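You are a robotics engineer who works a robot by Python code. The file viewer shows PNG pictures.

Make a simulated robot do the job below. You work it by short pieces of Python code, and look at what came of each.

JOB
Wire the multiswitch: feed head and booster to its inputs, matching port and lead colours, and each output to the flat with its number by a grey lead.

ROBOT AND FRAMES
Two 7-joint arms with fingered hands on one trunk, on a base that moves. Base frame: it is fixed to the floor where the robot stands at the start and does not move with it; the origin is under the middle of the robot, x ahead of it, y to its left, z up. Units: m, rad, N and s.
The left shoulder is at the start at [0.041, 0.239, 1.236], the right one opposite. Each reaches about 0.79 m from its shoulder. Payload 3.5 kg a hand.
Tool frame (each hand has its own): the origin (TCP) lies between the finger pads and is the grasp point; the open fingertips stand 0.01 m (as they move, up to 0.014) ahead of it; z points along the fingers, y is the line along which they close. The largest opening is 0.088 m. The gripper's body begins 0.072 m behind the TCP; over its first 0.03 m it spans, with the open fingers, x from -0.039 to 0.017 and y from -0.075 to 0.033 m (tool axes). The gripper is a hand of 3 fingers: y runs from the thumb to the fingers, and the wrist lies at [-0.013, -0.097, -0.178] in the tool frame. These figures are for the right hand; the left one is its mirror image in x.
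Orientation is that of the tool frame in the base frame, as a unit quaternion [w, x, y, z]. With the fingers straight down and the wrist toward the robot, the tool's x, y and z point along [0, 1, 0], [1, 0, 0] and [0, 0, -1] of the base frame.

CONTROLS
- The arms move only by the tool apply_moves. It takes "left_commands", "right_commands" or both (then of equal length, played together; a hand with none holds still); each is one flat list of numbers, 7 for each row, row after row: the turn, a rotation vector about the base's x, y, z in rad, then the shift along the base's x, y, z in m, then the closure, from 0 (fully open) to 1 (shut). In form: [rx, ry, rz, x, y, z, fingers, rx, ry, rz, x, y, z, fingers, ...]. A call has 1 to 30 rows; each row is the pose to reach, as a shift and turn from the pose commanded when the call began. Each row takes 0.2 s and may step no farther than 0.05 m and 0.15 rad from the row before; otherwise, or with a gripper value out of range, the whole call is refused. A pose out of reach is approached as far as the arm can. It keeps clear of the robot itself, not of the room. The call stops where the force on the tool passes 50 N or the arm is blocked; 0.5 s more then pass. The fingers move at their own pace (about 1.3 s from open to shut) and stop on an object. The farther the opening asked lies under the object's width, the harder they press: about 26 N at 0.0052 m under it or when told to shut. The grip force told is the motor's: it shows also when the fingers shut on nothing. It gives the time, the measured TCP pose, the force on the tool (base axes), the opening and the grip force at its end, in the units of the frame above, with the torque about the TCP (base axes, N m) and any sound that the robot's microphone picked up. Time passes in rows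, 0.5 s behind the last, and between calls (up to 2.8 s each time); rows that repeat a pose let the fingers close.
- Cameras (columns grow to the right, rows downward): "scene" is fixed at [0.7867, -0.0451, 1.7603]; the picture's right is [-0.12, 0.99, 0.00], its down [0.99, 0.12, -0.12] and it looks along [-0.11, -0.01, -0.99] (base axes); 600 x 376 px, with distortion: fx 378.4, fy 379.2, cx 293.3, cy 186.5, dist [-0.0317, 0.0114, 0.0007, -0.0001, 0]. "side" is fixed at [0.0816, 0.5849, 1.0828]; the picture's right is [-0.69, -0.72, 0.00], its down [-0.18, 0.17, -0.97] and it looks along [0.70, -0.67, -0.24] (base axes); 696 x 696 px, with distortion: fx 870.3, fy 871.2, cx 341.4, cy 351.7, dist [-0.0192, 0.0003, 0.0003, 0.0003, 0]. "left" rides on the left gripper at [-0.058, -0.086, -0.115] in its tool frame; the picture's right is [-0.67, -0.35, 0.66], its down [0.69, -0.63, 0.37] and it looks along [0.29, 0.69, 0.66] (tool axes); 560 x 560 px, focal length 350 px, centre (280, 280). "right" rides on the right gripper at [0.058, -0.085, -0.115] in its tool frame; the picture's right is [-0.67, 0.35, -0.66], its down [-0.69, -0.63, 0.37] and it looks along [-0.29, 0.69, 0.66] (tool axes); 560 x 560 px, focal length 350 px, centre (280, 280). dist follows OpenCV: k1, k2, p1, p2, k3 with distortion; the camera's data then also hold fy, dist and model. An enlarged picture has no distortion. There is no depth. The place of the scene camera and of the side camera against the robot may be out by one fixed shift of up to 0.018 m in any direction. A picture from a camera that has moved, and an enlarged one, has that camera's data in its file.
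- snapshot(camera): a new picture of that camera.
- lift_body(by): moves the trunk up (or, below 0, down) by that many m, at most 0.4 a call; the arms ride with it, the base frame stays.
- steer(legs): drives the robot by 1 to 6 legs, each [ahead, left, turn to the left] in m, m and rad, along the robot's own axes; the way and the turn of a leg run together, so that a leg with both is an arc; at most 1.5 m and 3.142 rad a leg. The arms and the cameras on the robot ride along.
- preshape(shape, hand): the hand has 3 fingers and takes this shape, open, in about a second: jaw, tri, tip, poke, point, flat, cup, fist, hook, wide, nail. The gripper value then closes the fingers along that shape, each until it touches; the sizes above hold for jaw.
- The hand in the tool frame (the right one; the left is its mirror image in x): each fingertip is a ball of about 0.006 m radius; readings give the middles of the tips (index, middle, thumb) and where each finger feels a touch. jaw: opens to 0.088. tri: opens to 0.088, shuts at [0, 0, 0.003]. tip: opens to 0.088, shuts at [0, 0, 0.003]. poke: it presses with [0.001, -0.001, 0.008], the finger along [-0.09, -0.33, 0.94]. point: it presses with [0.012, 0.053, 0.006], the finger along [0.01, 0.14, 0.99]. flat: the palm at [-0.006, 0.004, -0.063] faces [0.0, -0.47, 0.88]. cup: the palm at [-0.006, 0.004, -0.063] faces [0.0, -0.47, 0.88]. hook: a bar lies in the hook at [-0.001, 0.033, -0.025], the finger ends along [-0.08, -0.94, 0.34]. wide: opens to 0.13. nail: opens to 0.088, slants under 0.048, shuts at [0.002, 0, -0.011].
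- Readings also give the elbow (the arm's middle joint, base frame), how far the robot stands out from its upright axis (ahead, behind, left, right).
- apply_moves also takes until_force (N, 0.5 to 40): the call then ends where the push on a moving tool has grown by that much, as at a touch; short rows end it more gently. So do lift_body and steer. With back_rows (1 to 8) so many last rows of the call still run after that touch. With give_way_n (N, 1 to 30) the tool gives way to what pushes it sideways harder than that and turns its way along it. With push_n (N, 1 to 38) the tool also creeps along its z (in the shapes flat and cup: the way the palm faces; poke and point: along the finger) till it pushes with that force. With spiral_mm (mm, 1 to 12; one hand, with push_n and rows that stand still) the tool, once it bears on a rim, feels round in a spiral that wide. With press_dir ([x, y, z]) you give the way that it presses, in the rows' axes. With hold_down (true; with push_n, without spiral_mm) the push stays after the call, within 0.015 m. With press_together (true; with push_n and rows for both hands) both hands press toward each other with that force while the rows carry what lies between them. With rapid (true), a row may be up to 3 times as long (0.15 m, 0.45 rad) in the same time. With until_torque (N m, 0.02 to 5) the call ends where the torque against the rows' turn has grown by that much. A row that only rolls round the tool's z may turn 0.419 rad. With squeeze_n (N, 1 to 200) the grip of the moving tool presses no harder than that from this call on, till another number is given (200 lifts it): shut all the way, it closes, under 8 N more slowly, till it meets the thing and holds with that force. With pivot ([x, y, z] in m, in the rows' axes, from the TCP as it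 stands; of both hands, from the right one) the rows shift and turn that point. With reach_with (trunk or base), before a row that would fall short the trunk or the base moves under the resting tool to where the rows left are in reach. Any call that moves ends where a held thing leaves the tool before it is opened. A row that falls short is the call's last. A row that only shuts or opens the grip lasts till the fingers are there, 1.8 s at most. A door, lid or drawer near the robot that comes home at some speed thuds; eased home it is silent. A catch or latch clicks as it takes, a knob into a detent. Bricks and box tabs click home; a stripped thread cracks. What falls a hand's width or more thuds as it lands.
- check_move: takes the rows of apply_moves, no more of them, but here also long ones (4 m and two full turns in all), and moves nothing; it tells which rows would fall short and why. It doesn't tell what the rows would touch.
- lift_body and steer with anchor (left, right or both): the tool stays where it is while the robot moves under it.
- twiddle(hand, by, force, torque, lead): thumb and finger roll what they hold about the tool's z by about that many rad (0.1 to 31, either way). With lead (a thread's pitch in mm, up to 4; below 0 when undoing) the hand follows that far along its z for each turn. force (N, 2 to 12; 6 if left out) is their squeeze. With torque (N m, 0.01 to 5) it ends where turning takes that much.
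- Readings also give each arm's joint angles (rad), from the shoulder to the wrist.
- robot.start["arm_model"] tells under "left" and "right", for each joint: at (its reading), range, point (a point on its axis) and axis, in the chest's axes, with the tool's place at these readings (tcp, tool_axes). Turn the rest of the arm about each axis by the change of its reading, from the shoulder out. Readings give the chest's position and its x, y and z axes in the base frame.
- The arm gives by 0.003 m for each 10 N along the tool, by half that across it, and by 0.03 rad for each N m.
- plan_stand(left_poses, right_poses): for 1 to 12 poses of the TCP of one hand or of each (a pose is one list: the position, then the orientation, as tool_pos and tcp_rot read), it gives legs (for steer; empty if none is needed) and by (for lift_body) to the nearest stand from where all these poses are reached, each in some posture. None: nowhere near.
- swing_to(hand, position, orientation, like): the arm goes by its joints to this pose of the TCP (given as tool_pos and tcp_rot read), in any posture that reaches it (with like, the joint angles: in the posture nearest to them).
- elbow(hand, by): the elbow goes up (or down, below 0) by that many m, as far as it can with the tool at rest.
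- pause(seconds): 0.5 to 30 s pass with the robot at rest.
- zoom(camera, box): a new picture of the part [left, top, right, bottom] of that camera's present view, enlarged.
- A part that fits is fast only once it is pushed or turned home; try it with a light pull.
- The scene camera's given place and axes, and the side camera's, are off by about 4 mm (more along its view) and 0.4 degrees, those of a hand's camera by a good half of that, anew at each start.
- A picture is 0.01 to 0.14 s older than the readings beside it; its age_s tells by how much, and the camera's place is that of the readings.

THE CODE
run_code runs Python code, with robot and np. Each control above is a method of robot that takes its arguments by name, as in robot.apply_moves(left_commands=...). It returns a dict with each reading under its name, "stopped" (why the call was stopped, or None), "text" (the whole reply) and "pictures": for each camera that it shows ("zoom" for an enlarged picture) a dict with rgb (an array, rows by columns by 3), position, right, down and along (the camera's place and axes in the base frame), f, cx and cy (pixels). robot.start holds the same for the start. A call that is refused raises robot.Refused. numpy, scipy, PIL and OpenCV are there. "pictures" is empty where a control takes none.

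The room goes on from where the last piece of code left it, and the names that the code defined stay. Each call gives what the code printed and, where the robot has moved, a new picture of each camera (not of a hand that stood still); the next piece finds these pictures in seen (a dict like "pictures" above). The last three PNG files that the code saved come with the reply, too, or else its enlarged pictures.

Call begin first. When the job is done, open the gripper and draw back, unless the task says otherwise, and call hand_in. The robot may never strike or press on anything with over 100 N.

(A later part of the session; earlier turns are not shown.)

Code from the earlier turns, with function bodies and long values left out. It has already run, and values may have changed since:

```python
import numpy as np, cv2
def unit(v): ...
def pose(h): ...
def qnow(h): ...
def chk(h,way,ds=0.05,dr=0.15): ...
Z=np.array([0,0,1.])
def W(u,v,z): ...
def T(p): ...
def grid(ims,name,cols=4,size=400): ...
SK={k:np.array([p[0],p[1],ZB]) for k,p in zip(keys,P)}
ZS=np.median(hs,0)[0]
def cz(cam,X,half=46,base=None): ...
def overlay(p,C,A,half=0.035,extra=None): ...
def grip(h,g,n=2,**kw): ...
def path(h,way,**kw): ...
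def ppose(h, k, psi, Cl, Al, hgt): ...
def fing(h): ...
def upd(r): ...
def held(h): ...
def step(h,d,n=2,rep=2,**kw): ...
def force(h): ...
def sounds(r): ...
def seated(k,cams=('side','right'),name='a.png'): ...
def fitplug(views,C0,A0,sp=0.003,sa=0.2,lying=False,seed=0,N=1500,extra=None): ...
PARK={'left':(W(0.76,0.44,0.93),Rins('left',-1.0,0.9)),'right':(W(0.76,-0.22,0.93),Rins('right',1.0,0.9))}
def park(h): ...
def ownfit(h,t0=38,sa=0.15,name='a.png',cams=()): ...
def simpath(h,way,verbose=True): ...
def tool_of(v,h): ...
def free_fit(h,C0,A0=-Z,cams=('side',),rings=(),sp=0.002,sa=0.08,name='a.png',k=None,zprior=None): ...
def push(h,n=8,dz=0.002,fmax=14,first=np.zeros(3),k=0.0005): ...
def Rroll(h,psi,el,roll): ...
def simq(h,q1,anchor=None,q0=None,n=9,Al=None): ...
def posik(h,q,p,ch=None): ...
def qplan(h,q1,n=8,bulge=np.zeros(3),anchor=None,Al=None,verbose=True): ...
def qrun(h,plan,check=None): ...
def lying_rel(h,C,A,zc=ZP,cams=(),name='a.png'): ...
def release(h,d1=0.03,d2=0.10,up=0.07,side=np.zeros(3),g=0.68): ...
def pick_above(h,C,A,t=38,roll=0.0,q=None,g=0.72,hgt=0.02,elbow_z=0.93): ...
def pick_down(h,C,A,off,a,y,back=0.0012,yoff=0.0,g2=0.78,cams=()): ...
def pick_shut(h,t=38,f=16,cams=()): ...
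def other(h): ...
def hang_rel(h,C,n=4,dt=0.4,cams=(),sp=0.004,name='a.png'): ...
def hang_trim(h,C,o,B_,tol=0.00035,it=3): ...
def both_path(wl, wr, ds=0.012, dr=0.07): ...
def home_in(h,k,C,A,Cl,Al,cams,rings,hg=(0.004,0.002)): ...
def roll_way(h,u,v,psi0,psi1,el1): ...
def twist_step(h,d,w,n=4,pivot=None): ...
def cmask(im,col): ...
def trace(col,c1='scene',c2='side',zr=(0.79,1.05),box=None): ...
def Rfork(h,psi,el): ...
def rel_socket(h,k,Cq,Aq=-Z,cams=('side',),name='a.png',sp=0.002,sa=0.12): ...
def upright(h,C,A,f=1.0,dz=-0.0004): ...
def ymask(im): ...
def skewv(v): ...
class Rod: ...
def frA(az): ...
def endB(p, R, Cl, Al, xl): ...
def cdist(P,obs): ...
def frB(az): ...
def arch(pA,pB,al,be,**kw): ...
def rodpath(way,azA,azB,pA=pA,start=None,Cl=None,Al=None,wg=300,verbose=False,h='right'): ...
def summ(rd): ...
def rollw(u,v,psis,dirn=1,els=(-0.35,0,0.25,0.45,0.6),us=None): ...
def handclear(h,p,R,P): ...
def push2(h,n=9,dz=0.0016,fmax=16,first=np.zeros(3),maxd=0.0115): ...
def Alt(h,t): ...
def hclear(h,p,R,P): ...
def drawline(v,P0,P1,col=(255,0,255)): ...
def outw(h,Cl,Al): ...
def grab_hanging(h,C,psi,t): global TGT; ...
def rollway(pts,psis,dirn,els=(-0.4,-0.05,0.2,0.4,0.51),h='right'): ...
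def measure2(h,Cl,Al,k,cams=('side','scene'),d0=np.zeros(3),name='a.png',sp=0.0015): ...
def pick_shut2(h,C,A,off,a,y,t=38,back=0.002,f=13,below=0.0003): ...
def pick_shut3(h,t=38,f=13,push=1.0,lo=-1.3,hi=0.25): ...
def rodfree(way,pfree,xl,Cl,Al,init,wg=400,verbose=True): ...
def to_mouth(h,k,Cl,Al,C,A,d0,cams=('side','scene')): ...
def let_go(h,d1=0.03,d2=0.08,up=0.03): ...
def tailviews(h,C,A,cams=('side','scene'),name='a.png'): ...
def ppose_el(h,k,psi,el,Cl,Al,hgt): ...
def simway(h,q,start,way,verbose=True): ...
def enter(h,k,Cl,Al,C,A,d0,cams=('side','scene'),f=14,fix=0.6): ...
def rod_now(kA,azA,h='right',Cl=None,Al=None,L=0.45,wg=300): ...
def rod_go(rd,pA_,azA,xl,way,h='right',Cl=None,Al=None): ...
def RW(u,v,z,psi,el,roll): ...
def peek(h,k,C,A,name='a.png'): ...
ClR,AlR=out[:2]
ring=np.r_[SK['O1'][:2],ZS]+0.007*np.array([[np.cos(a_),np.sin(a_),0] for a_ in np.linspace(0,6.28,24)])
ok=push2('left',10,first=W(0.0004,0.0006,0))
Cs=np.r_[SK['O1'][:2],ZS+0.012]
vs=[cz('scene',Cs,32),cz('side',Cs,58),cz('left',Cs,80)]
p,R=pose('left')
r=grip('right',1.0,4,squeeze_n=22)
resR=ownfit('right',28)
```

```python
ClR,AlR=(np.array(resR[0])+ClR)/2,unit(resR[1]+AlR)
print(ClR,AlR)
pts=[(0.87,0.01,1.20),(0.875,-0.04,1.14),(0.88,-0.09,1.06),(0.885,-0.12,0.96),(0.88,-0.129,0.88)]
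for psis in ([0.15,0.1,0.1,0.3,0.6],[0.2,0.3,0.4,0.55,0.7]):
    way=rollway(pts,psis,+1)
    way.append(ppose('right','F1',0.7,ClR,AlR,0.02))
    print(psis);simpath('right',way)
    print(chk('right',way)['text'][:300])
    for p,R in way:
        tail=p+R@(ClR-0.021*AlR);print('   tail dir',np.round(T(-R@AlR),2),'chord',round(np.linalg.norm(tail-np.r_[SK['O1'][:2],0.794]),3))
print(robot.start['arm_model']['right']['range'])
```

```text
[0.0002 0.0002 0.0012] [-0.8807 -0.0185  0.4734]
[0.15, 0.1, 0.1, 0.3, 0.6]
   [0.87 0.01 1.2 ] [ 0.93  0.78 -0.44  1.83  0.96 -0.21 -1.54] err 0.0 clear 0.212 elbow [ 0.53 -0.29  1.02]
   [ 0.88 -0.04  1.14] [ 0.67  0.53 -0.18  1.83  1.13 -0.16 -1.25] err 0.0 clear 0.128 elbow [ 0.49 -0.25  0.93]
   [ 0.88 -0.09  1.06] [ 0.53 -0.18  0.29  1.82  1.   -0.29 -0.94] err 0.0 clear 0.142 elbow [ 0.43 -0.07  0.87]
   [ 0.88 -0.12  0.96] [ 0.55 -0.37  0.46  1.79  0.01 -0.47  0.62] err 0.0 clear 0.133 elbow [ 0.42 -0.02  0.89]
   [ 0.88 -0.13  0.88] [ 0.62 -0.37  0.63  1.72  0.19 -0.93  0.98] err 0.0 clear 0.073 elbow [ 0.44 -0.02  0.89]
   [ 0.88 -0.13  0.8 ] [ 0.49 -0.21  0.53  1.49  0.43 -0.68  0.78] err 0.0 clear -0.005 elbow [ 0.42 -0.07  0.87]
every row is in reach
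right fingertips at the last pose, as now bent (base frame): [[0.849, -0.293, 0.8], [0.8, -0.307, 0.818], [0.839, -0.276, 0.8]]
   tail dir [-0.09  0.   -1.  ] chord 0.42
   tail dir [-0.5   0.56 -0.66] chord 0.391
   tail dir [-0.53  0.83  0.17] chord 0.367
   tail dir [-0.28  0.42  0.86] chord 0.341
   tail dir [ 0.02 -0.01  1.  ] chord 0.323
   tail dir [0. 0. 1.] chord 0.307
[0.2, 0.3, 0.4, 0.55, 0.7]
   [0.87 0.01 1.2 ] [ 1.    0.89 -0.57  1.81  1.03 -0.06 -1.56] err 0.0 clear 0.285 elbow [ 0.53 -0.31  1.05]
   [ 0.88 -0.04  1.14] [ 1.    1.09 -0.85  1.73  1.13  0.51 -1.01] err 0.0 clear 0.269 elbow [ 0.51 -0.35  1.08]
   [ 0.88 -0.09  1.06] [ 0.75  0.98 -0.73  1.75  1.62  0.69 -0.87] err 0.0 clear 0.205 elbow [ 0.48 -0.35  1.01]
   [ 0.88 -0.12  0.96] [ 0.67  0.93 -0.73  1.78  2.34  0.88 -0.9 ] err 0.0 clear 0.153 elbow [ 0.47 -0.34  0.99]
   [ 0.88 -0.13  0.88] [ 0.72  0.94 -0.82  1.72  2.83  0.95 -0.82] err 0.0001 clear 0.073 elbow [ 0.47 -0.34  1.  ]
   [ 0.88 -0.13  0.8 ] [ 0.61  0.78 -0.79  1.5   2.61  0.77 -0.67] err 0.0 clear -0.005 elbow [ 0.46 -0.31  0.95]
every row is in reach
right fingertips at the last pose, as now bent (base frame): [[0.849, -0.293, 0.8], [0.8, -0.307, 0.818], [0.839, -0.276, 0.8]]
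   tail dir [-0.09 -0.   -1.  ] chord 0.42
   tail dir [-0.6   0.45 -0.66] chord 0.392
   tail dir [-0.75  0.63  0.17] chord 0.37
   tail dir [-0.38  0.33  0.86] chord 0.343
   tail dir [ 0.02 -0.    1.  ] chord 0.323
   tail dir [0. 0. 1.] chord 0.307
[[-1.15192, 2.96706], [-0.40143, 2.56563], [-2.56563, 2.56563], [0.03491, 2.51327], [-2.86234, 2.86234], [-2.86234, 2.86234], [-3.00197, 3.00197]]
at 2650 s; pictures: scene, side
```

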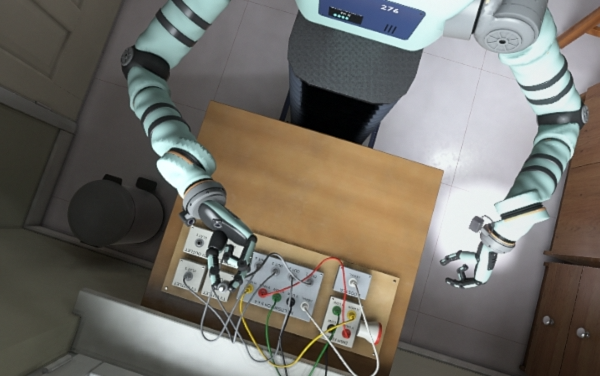

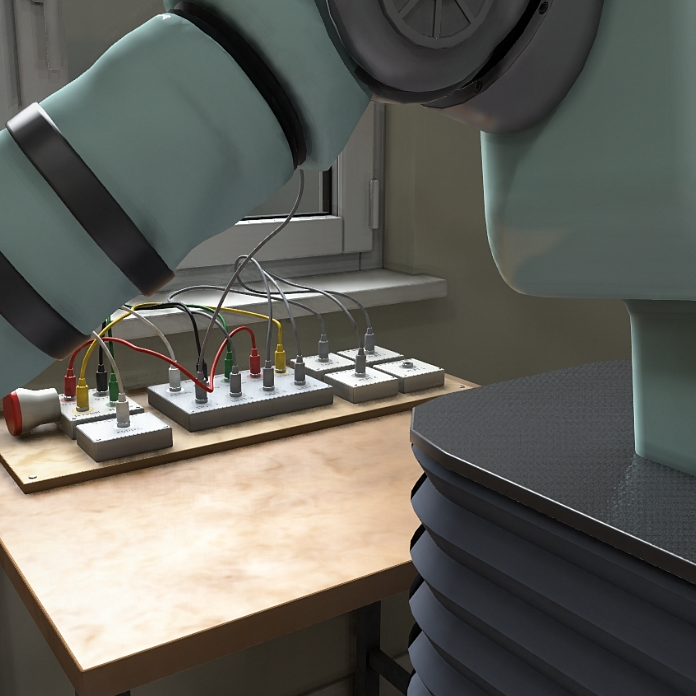

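```python
def trial(pts,psis,els,psiF=0.6):
    way=rollway(pts,psis,+1,els=els)
    way.append(ppose('right','F1',psiF,ClR,AlR,0.02))
    print(psis,els);simpath('right',way)
    print('   chords',[round(np.linalg.norm(p+R@(ClR-0.021*AlR)-np.r_[SK['O1'][:2],0.794]),3) for p,R in way],[np.round(T(-R@AlR),1).tolist() for p,R in way[1:4]])
    return way
w1=trial([(0.82,0.02,1.20),(0.81,-0.03,1.13),(0.82,-0.08,1.05),(0.85,-0.11,0.96),(0.875,-0.129,0.88)],[0.1,0.1,0.1,0.3,0.55],(-0.3,0.05,0.35,0.5,0.5))
w2=trial([(0.82,0.02,1.20),(0.81,-0.03,1.13),(0.82,-0.08,1.05),(0.85,-0.11,0.96),(0.875,-0.129,0.88)],[0.0,-0.2,-0.2,0.1,0.5],(-0.3,0.05,0.35,0.5,0.5))
w3=trial([(0.82,0.02,1.20),(0.81,-0.03,1.13),(0.82,-0.08,1.05),(0.85,-0.11,0.96),(0.875,-0.129,0.88)],[0.1,0.1,0.2,0.4,0.6],(-0.1,0.35,0.6,0.65,0.5))
```

```text
[0.1, 0.1, 0.1, 0.3, 0.55] (-0.3, 0.05, 0.35, 0.5, 0.5)
   [0.82 0.02 1.2 ] [ 0.81  0.58 -0.24  2.09  0.85 -0.68 -1.3 ] err 0.0 clear 0.16 elbow [ 0.52 -0.26  0.96]
   [ 0.81 -0.03  1.13] [ 0.51  0.31 -0.03  2.13  0.93 -0.57 -0.97] err 0.0 clear 0.079 elbow [ 0.45 -0.21  0.88]
   [ 0.82 -0.08  1.05] [ 0.4  -0.37  0.29  2.11  0.66 -0.61 -0.58] err 0.0 clear 0.151 elbow [ 0.39 -0.02  0.87]
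   [ 0.85 -0.11  0.96] [ 0.43 -0.37  0.31  1.95 -0.09 -0.68  0.8 ] err 0.0 clear 0.137 elbow [ 0.4  -0.02  0.88]
   [ 0.88 -0.13  0.88] [ 0.57 -0.36  0.55  1.74  0.11 -0.9   1.1 ] err 0.0 clear 0.073 elbow [ 0.43 -0.02  0.89]
   [ 0.88 -0.13  0.8 ] [ 0.48 -0.24  0.49  1.51  0.19 -0.61  0.99] err 0.0 clear -0.005 elbow [ 0.41 -0.06  0.87]
   chords [np.float64(0.422), np.float64(0.388), np.float64(0.362), np.float64(0.335), np.float64(0.324), np.float64(0.307)] [[-0.6, 0.6, -0.6], [-0.5, 0.8, 0.2], [-0.2, 0.4, 0.9]]
[0.0, -0.2, -0.2, 0.1, 0.5] (-0.3, 0.05, 0.35, 0.5, 0.5)
   [0.82 0.02 1.2 ] [ 0.79  0.42 -0.19  2.12  0.72 -0.84 -1.27] err 0.0001 clear 0.137 elbow [ 0.52 -0.22  0.94]
   [ 0.81 -0.03  1.13] [ 0.49 -0.11  0.01  2.19  0.45 -0.7  -1.  ] err 0.0 clear 0.181 elbow [ 0.43 -0.09  0.87]
   [ 0.82 -0.08  1.05] [ 0.36 -0.37  0.06  2.06 -0.58 -0.39  0.35] err 0.0 clear 0.151 elbow [ 0.38 -0.02  0.87]
   [ 0.85 -0.11  0.96] [ 0.43 -0.37  0.19  1.89 -0.67 -0.72  1.35] err 0.0 clear 0.137 elbow [ 0.39 -0.02  0.88]
   [ 0.88 -0.13  0.88] [ 0.5  -0.26  0.39  1.74 -0.02 -0.9   1.38] err 0.0 clear 0.073 elbow [ 0.42 -0.05  0.87]
   [ 0.88 -0.13  0.8 ] [ 0.42 -0.11  0.31  1.5   0.09 -0.61  1.28] err 0.0 clear -0.005 elbow [ 0.41 -0.1   0.86]
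   chords [np.float64(0.422), np.float64(0.386), np.float64(0.36), np.float64(0.335), np.float64(0.324), np.float64(0.307)] [[-0.4, 0.7, -0.6], [-0.2, 0.9, 0.2], [-0.1, 0.5, 0.9]]
[0.1, 0.1, 0.2, 0.4, 0.6] (-0.1, 0.35, 0.6, 0.65, 0.5)
   [0.82 0.02 1.2 ] [ 0.91  0.64 -0.24  2.1   0.97 -0.93 -1.04] err 0.0 clear 0.189 elbow [ 0.54 -0.26  0.99]
   [ 0.81 -0.03  1.13] [ 0.64  0.36 -0.    2.18  0.89 -1.05 -0.45] err 0.0 clear 0.104 elbow [ 0.48 -0.21  0.91]
   [ 0.82 -0.08  1.05] [ 0.49 -0.14  0.22  2.18  0.53 -1.06  0.  ] err 0.0 clear 0.174 elbow [ 0.42 -0.08  0.87]
   [ 0.85 -0.11  0.96] [ 0.53 -0.37  0.4   1.98  0.12 -0.97  0.64] err 0.0 clear 0.153 elbow [ 0.42 -0.02  0.88]
   [ 0.88 -0.13  0.88] [ 0.6  -0.37  0.62  1.74  0.21 -0.93  0.98] err 0.0 clear 0.073 elbow [ 0.43 -0.02  0.89]
   [ 0.88 -0.13  0.8 ] [ 0.51 -0.29  0.57  1.51  0.24 -0.61  0.87] err 0.0 clear -0.005 elbow [ 0.42 -0.05  0.87]
   chords [np.float64(0.424), np.float64(0.392), np.float64(0.364), np.float64(0.334), np.float64(0.324), np.float64(0.307)] [[-0.7, 0.5, -0.4], [-0.5, 0.8, 0.3], [-0.1, 0.5, 0.9]]
at 2650 s; pictures: none, as the robot has not moved
```

```python
r=path('right',w3[:2],ds=0.012,dr=0.07);print(np.round(qnow('right'),2),np.round(force('right'),1),r['stopped'],T(np.array(r['right_elbow'])));held('right')
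r=path('right',w3[2:3],ds=0.012,dr=0.07);print(np.round(qnow('right'),2),np.round(force('right'),1),r['stopped'],T(np.array(r['right_elbow'])));held('right')
resR=ownfit('right',28)
```

```text
[ 0.64  0.37 -0.    2.2   0.88 -1.05 -0.42] [-0.3  0.3  0.5] None [ 0.4824 -0.2191  0.9131]
[ 0.45  0.1   0.07  2.18  0.42 -1.    0.3 ] [-0.4 -1.3 -0.3] None [ 0.4217 -0.147   0.8619]
  Cl [0.0004 0.0003 0.0015] Al [-0.9127 -0.0053  0.4086] tilt 24.1 axis [ 0.4686 -0.8367 -0.2836] [0.74]
  rel. to GC: outward -1.2 mm, toward pin -1.0 mm
at 2658 s; pictures: scene, right, side, a.png
```

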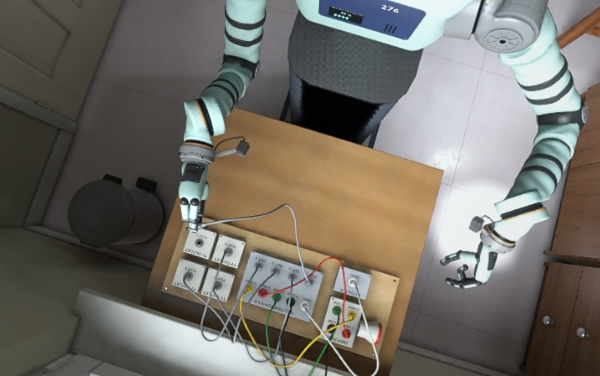

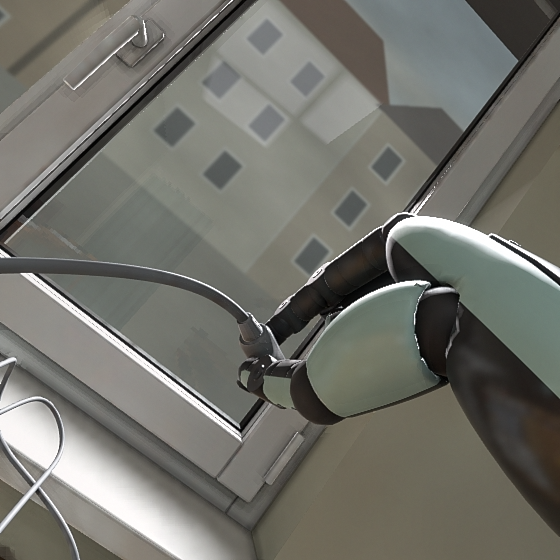

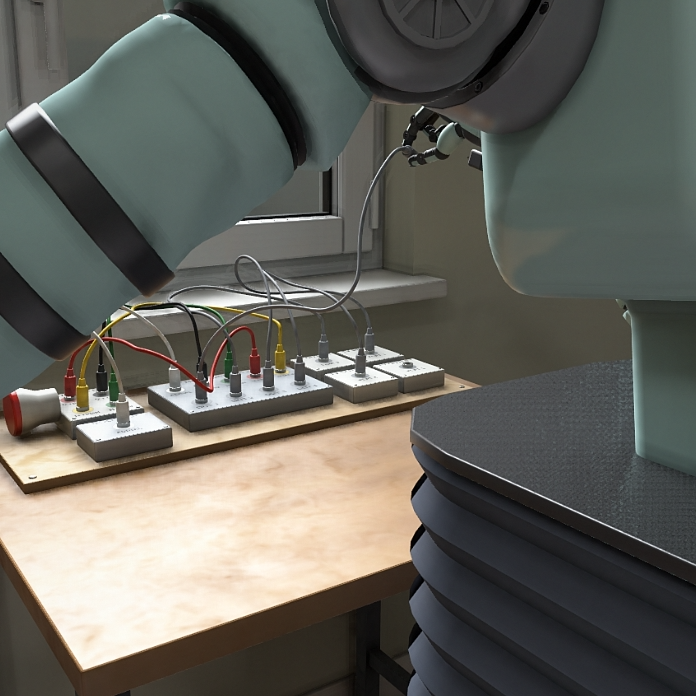

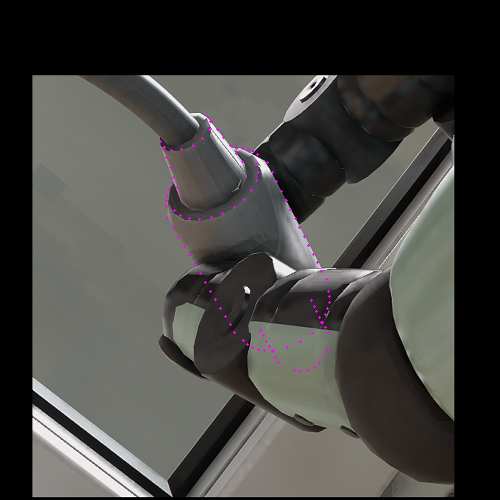

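```python
r=upd(robot.elbow(hand='right',by=0.04));print(np.round(qnow('right'),2),T(np.array(r['right_elbow'])))
simpath('right',w3[3:])
r=path('right',w3[3:5],ds=0.012,dr=0.07);print(np.round(qnow('right'),2),np.round(force('right'),1),r['stopped'],T(np.array(r['right_elbow'])));held('right')
resR=ownfit('right',24)
```

```text
[ 0.47  0.52 -0.18  2.18  0.22 -0.96  0.9 ] [ 0.4328 -0.2644  0.9069]
   [ 0.85 -0.11  0.96] [ 0.43  0.06  0.04  1.97  0.05 -1.07  1.28] err 0.0 clear 0.143 elbow [ 0.41 -0.14  0.86]
   [ 0.88 -0.13  0.88] [ 0.45 -0.05  0.23  1.73  0.16 -0.96  1.49] err 0.0 clear 0.073 elbow [ 0.42 -0.11  0.86]
   [ 0.88 -0.13  0.8 ] [ 0.4  -0.03  0.2   1.5   0.03 -0.62  1.46] err 0.0 clear -0.005 elbow [ 0.4  -0.12  0.86]
[ 0.42  0.2   0.    1.74  0.15 -0.99  1.85] [ 0.4 -0.8 -0.8] None [ 0.413  -0.1812  0.8635]
  Cl [ 0.0005 -0.0001  0.0004] Al [-0.9079  0.028   0.4183] tilt 24.7 axis [-0.0344 -0.0556 -0.9979] [0.76]
  rel. to GC: outward -2.2 mm, toward pin -1.6 mm
at 2664 s; pictures: scene, right, side, a.png
```

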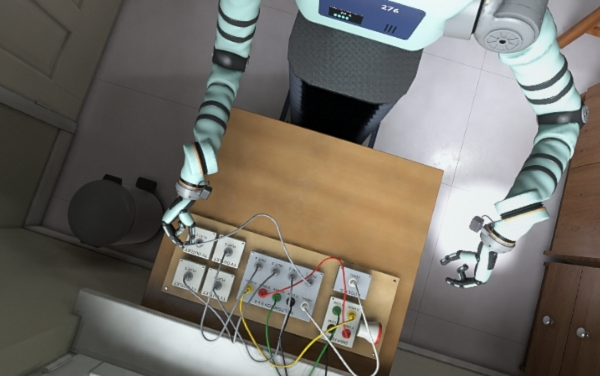

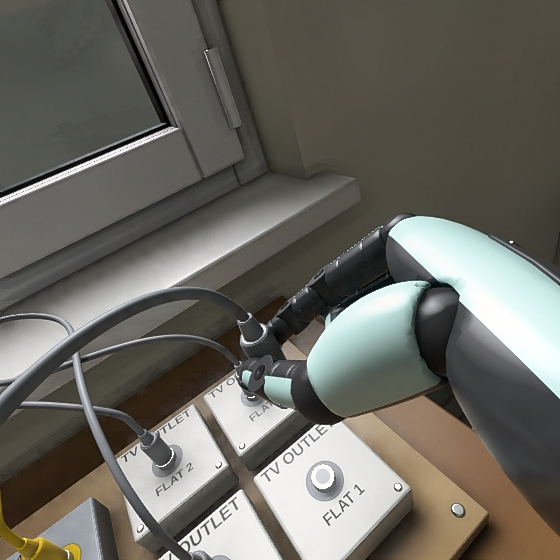

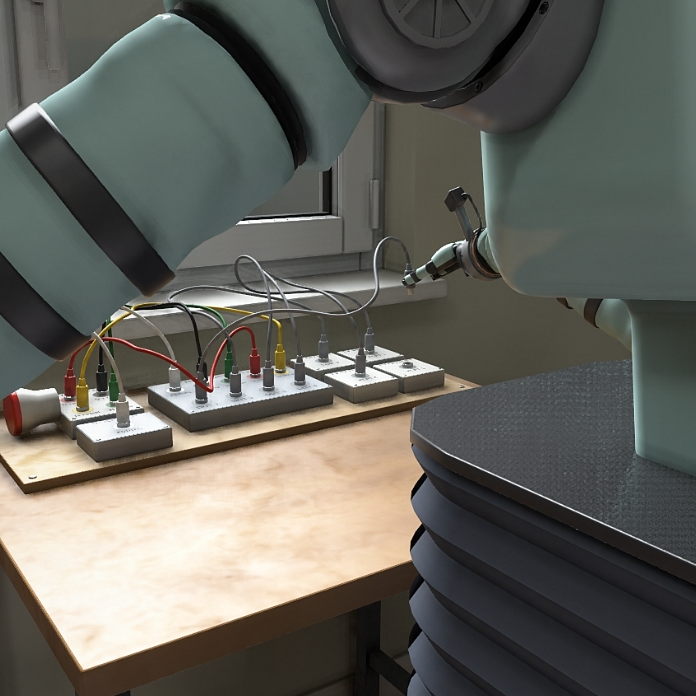

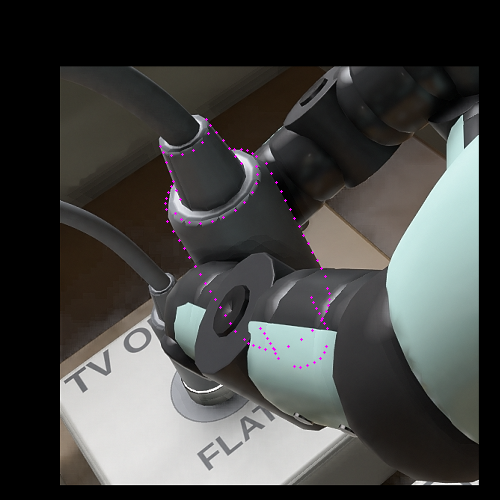

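```python
ClR,AlR=resR[0]+np.array([0,0,0.0005]),resR[1]
r=upd(robot.elbow(hand='right',by=0.04));print(np.round(qnow('right'),2),T(np.array(r['right_elbow'])))
pf=ppose('right','F1',0.6,ClR,AlR,0.02)
simpath('right',[pf,(pf[0]-0.03*Z,pf[1])])
r=path('right',[(pf[0]+0.03*Z,pf[1]),pf],ds=0.008,dr=0.06);print(np.round(qnow('right'),2),np.round(force('right'),1),r['stopped'],T(np.array(r['right_elbow'])));held('right')
ClR2,AlR2,C,A,d0=measure2('right',ClR,AlR,'F1')
```

```text
[ 0.48  0.56 -0.34  1.74  0.14 -1.05  2.38] [ 0.4299 -0.269   0.9043]
   [ 0.88 -0.13  0.8 ] [ 0.43  0.47 -0.37  1.48 -0.17 -0.71  2.48] err 0.0 clear -0.005 elbow [ 0.42 -0.25  0.89]
   [ 0.88 -0.13  0.77] [ 0.43  0.42 -0.36  1.38 -0.3  -0.61  2.52] err 0.0 clear -0.035 elbow [ 0.42 -0.23  0.88]
[ 0.43  0.47 -0.36  1.5  -0.15 -0.72  2.47] [-0.2  0.1  0.2] None [ 0.4154 -0.2472  0.8877]
  Cl [-0.0007  0.0001  0.0009] tilt 21.0 outw -2.2 pin -0.1 [0.43] axis(hand) [-0.0919  0.0139 -0.9957] | fixed cams: shift [ 2.9 -0.2  0.8] axis [-0.0591  0.0165 -0.9981] [0.53, 0.35]
  tip - socket (mm) [ 0.6  3.5 17.8]
at 2668 s; pictures: scene, right, side, a.png
```

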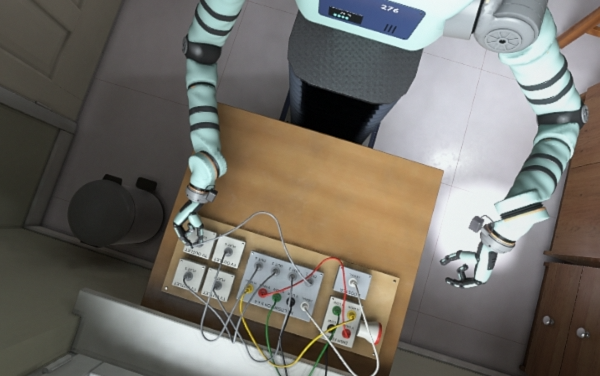

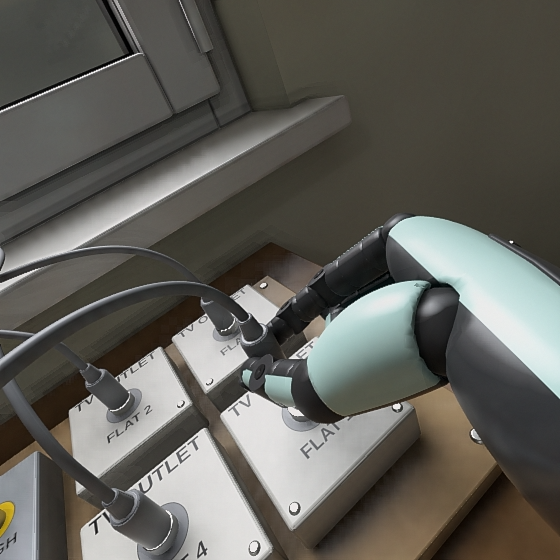

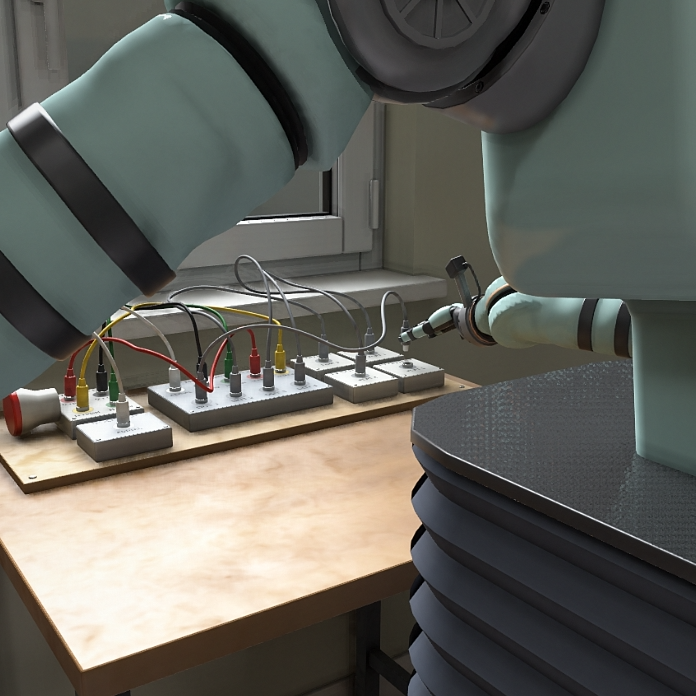

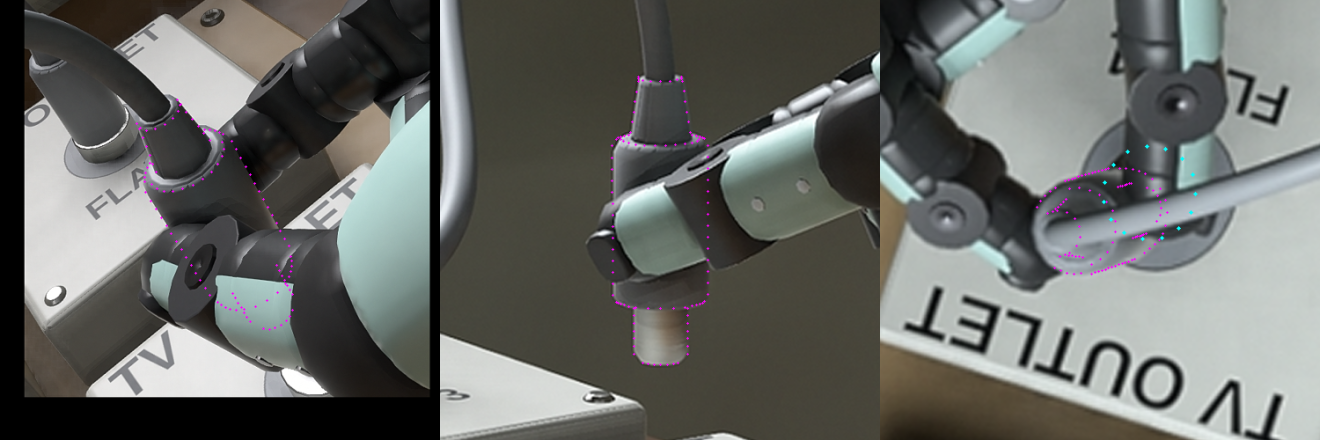

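```python
ClR3,AlR3,C,A,d0=enter('right','F1',ClR2,AlR2,C,A,d0,f=14,fix=0.6)
```

```text
moved [ -1.4  -3.3 -14.8] F [ 0.2 -0.1  0.2] None
  Cl [0.0003 0.0001 0.0006] tilt 23.9 outw -2.1 pin -1.3 [0.46] axis(hand) [ 0.0178 -0.0032 -0.9998] | fixed cams: shift [ 2.5  0.2 -0.9] axis [ 0.005  -0.01   -0.9999] [0.51, 0.43]
  tip - socket (mm) [ 0.  -0.1  2.7]
  F [-0.   0.4 -0.1] 6.4
  Cl [0.0009 0.     0.0008] tilt 23.8 outw -1.6 pin -1.7 [0.44] axis(hand) [ 0.0134 -0.0017 -0.9999] | fixed cams: shift [3.4 0.7 0. ] axis [ 0.0035  0.0087 -1.    ] [0.48, 0.4]
  tip - socket (mm) [ 0.2  0.3 -0.4]
at 2670 s; pictures: scene, right, side, b.png, a.png
```

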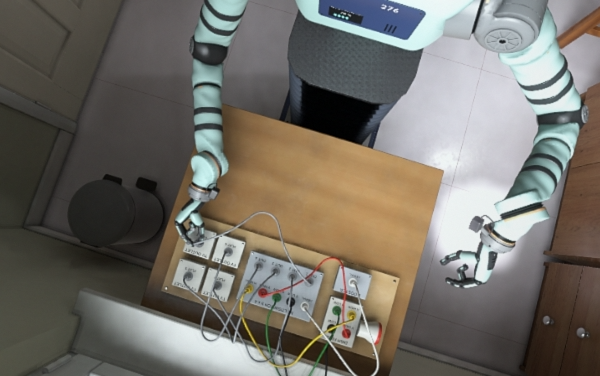

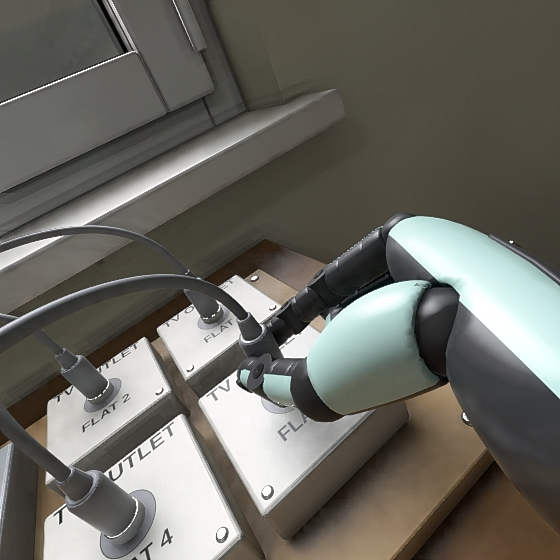

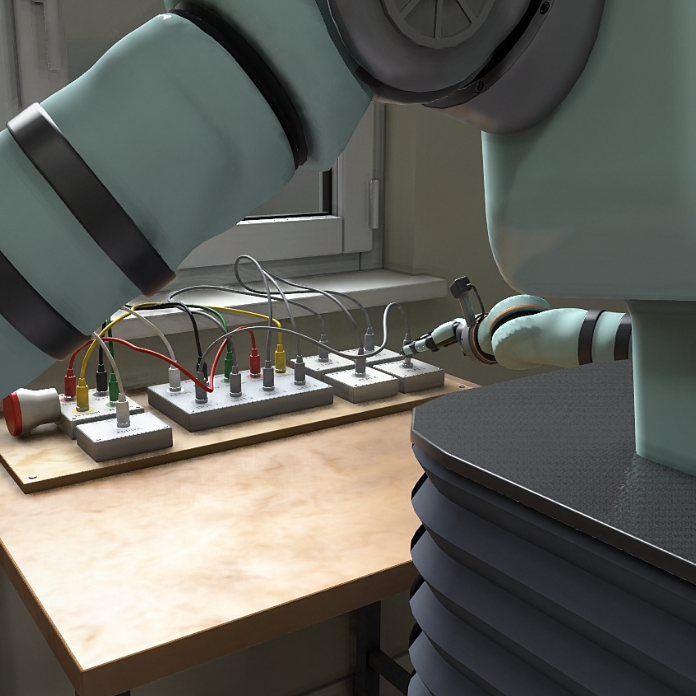

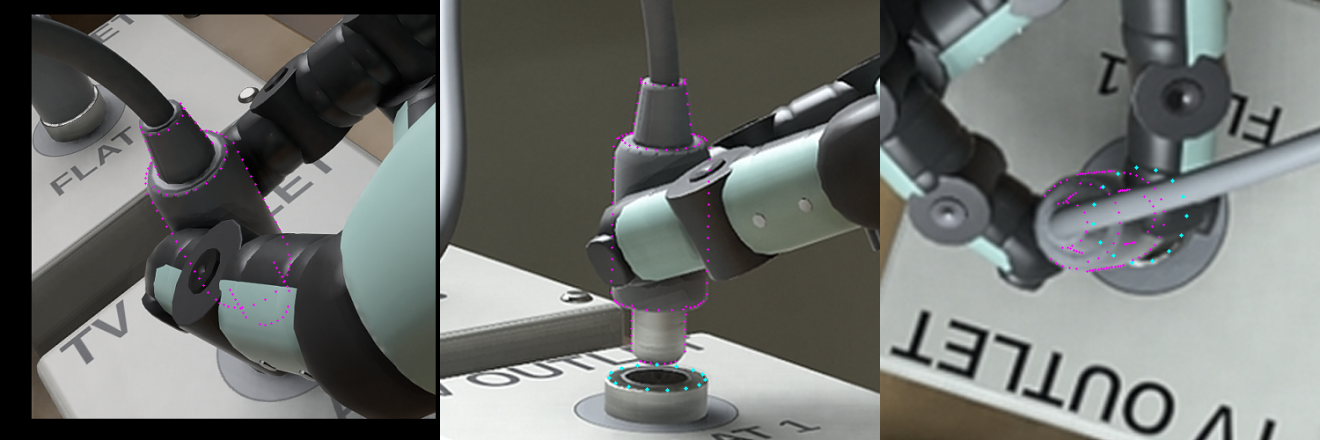

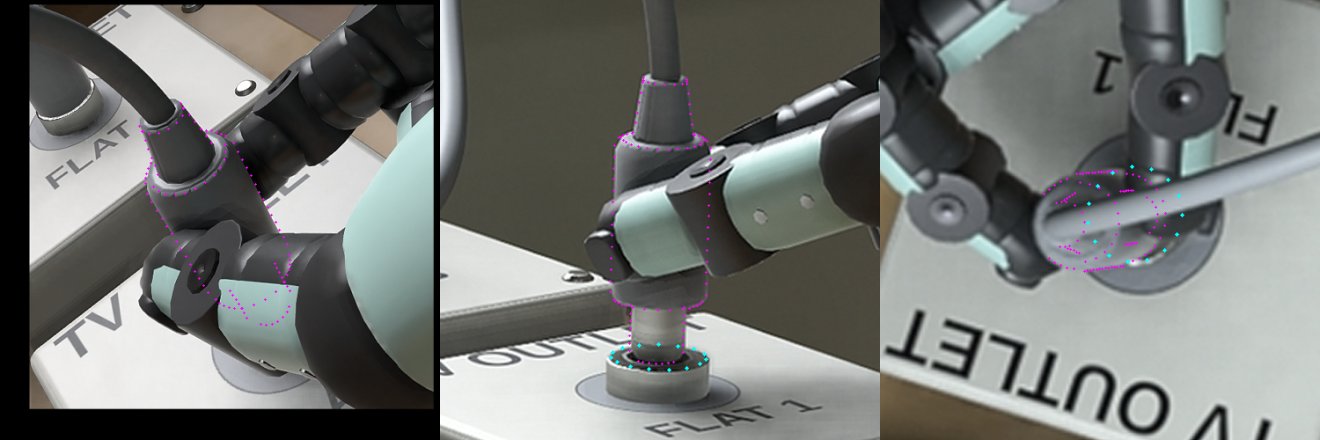

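```python
ok=push2('right',11,maxd=0.0125);print(ok)
k='F1';Cs=np.r_[SK[k][:2],ZS+0.012];ring=np.r_[SK[k][:2],ZS]+0.007*np.array([[np.cos(a_),np.sin(a_),0] for a_ in np.linspace(0,6.28,24)])
vs=[cz('scene',Cs,32),cz('side',Cs,58),cz('right',Cs,80)]
grid([overlay(v,Cs,-Z,0.028,ring) for v in vs],'a.png',3,620)
```

```text
0 dz -1.0 F [-0.3 -0.3  2.2] w 0.0078 f 7.1 [] 
  1 dz -2.7 F [-0.2 -0.1  2.8] w 0.0080 f 13.9 [] 
  2 dz -2.0 F [ 0.1 -0.7  4.3] w 0.0080 f 14.3 [] 
  3 dz -3.9 F [-0.1 -0.6  6.4] w 0.0081 f 13.8 [] 
  4 dz -4.5 F [ 0.4 -0.2  7.7] w 0.0081 f 14.4 [] 
  5 dz -5.8 F [-0.1  0.1  9.7] w 0.0081 f 14.3 [] 
  6 dz -6.3 F [ 0.3 -1.  10.7] w 0.0081 f 13.8 [] 
  7 dz -8.0 F [-0.2 -1.  12.2] w 0.0082 f 14.0 [] 
  8 dz -13.0 F [-1.5 -1.6  6.7] w 0.0082 f 13.7 ['heard: snap'] 
True
at 2679 s; pictures: scene, right, side, a.png
```

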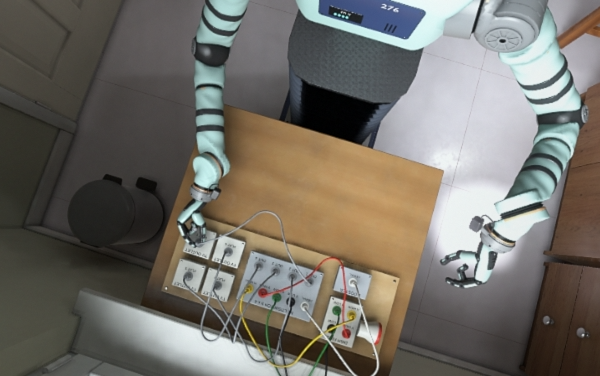

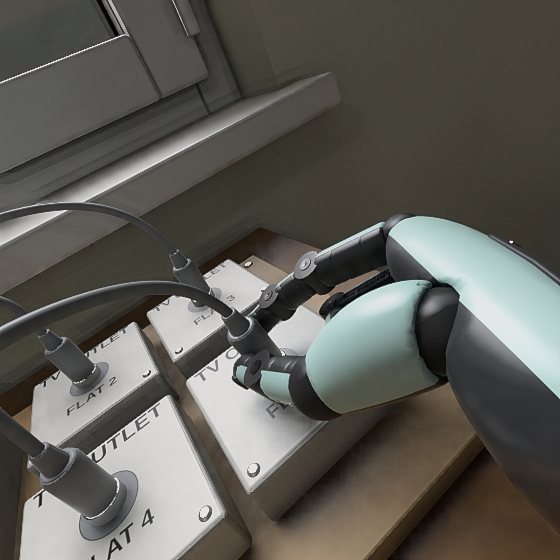

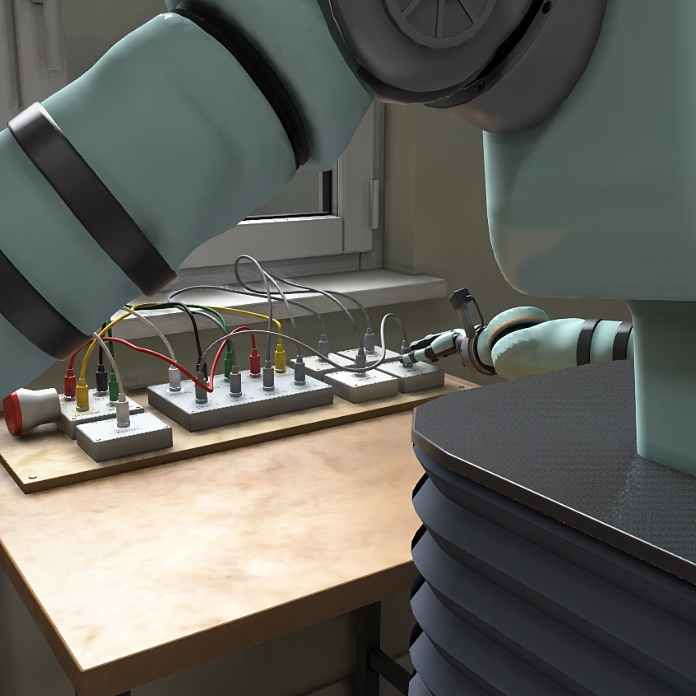

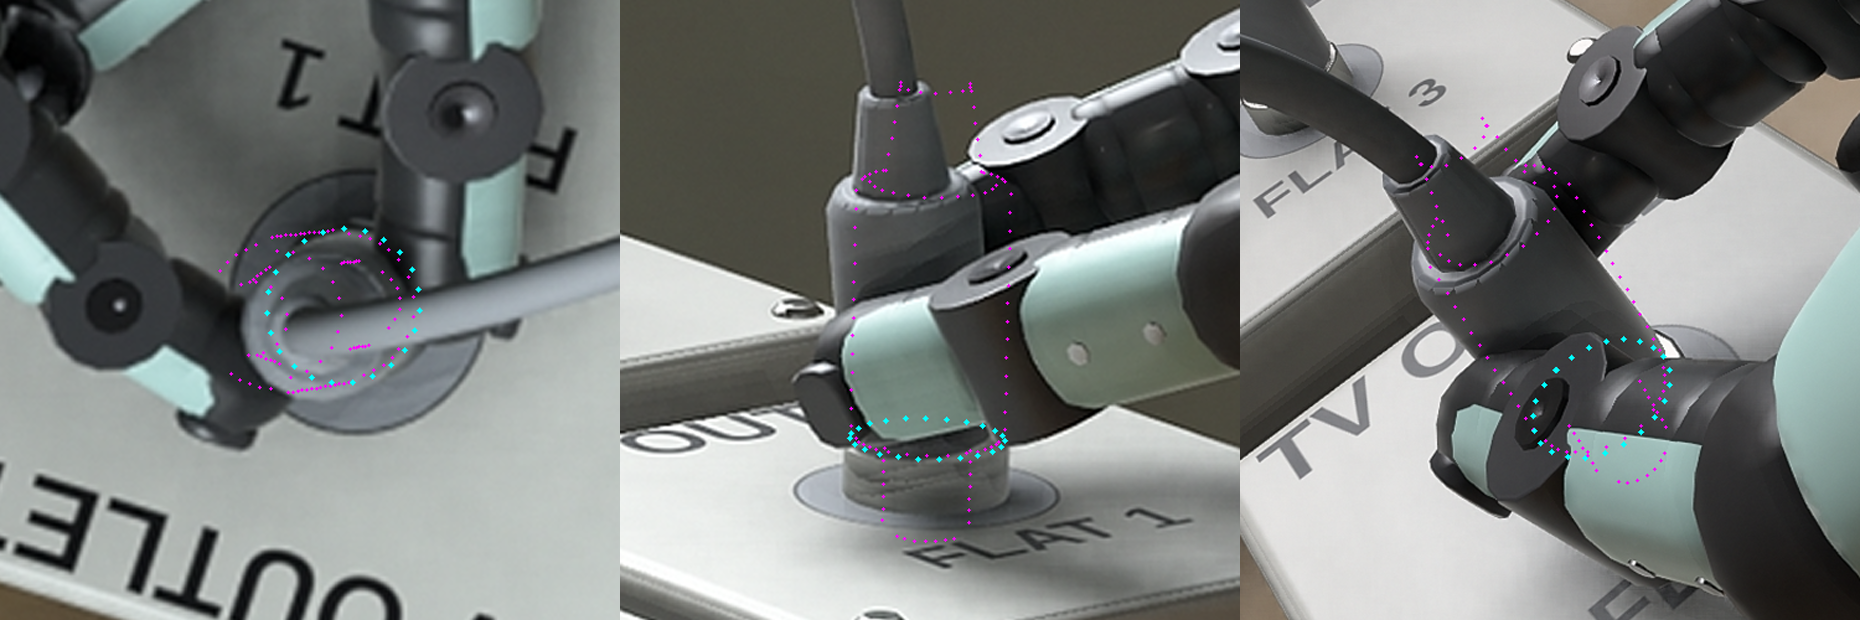

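```python
r=step('right',W(-0.0005,-0.0014,-0.0003),n=3);print(np.round(force('right'),1),sounds(r))
vs=[cz('scene',Cs,32),cz('side',Cs,58),cz('right',Cs,80)]
C1,A1,s=fitplug(vs[:2],Cs,-Z,sp=0.001,sa=0.06,N=2500);print(np.round(T(C1-Cs)*1000,1),T(A1),s)
grid([overlay(v,Cs,-Z,0.028,ring) for v in vs],'a.png',3,620)
```

```text
[ 0.7 -0.6  7.3] []
[ 0.2  0.5 -0.7] [-0.03    0.0281 -0.9992] [0.4, 0.4]
at 2680 s; pictures: scene, side, a.png
```

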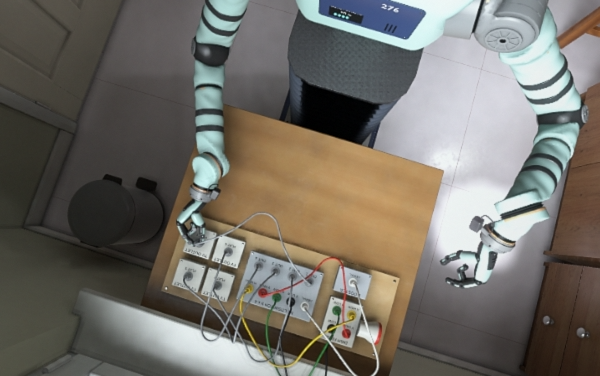

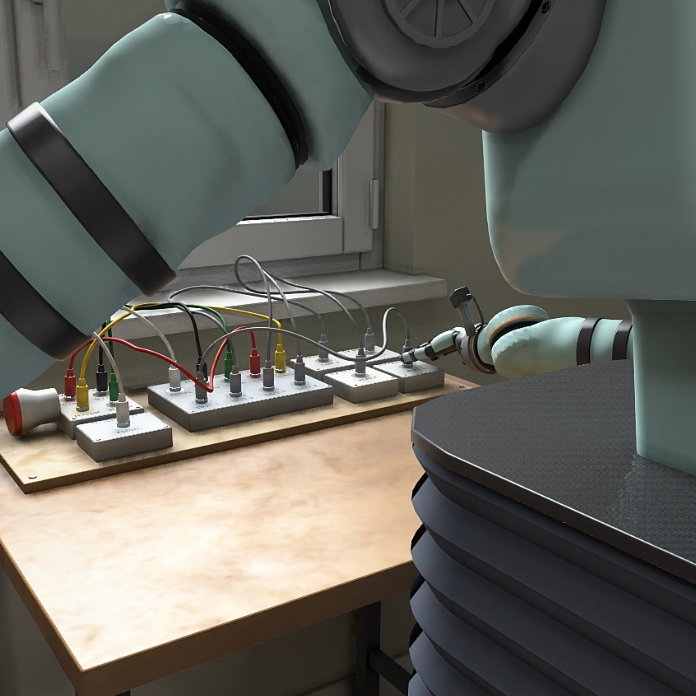

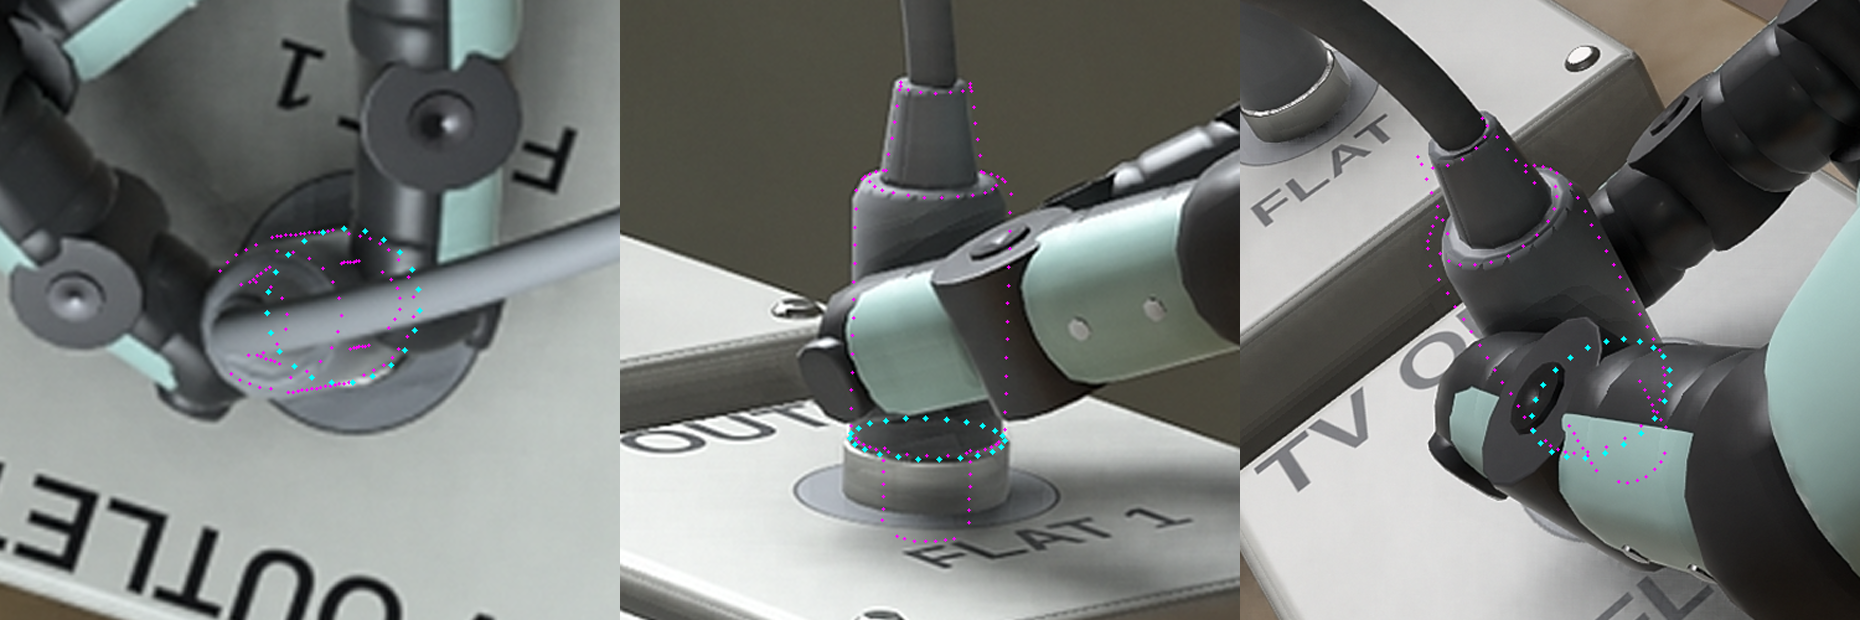

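```python
r=step('right',-0.001*Z);print(np.round(force('right'),1),sounds(r))
r=let_go('right',0.03,0.07,0.05)
seated('F1',('side','right','scene'))
```

```text
[1.  0.6 7.7] []
  t 2684.0 w 0.0218 f 0.1 tips [[-0.0003, 0.0179, 0.0038], [0.0005, -0.0191, 0.0032]] touch None F [0.12, 0.08, 0.66]
  back [-0.2  0.1  0.3] None
F1 offset from seated (mm) [ 0.4 -0.3 -1.1] [-0.0307  0.0205 -0.9993] [0.45, 0.44, 0.38]
at 2689 s; pictures: scene, right, side, a.png
```

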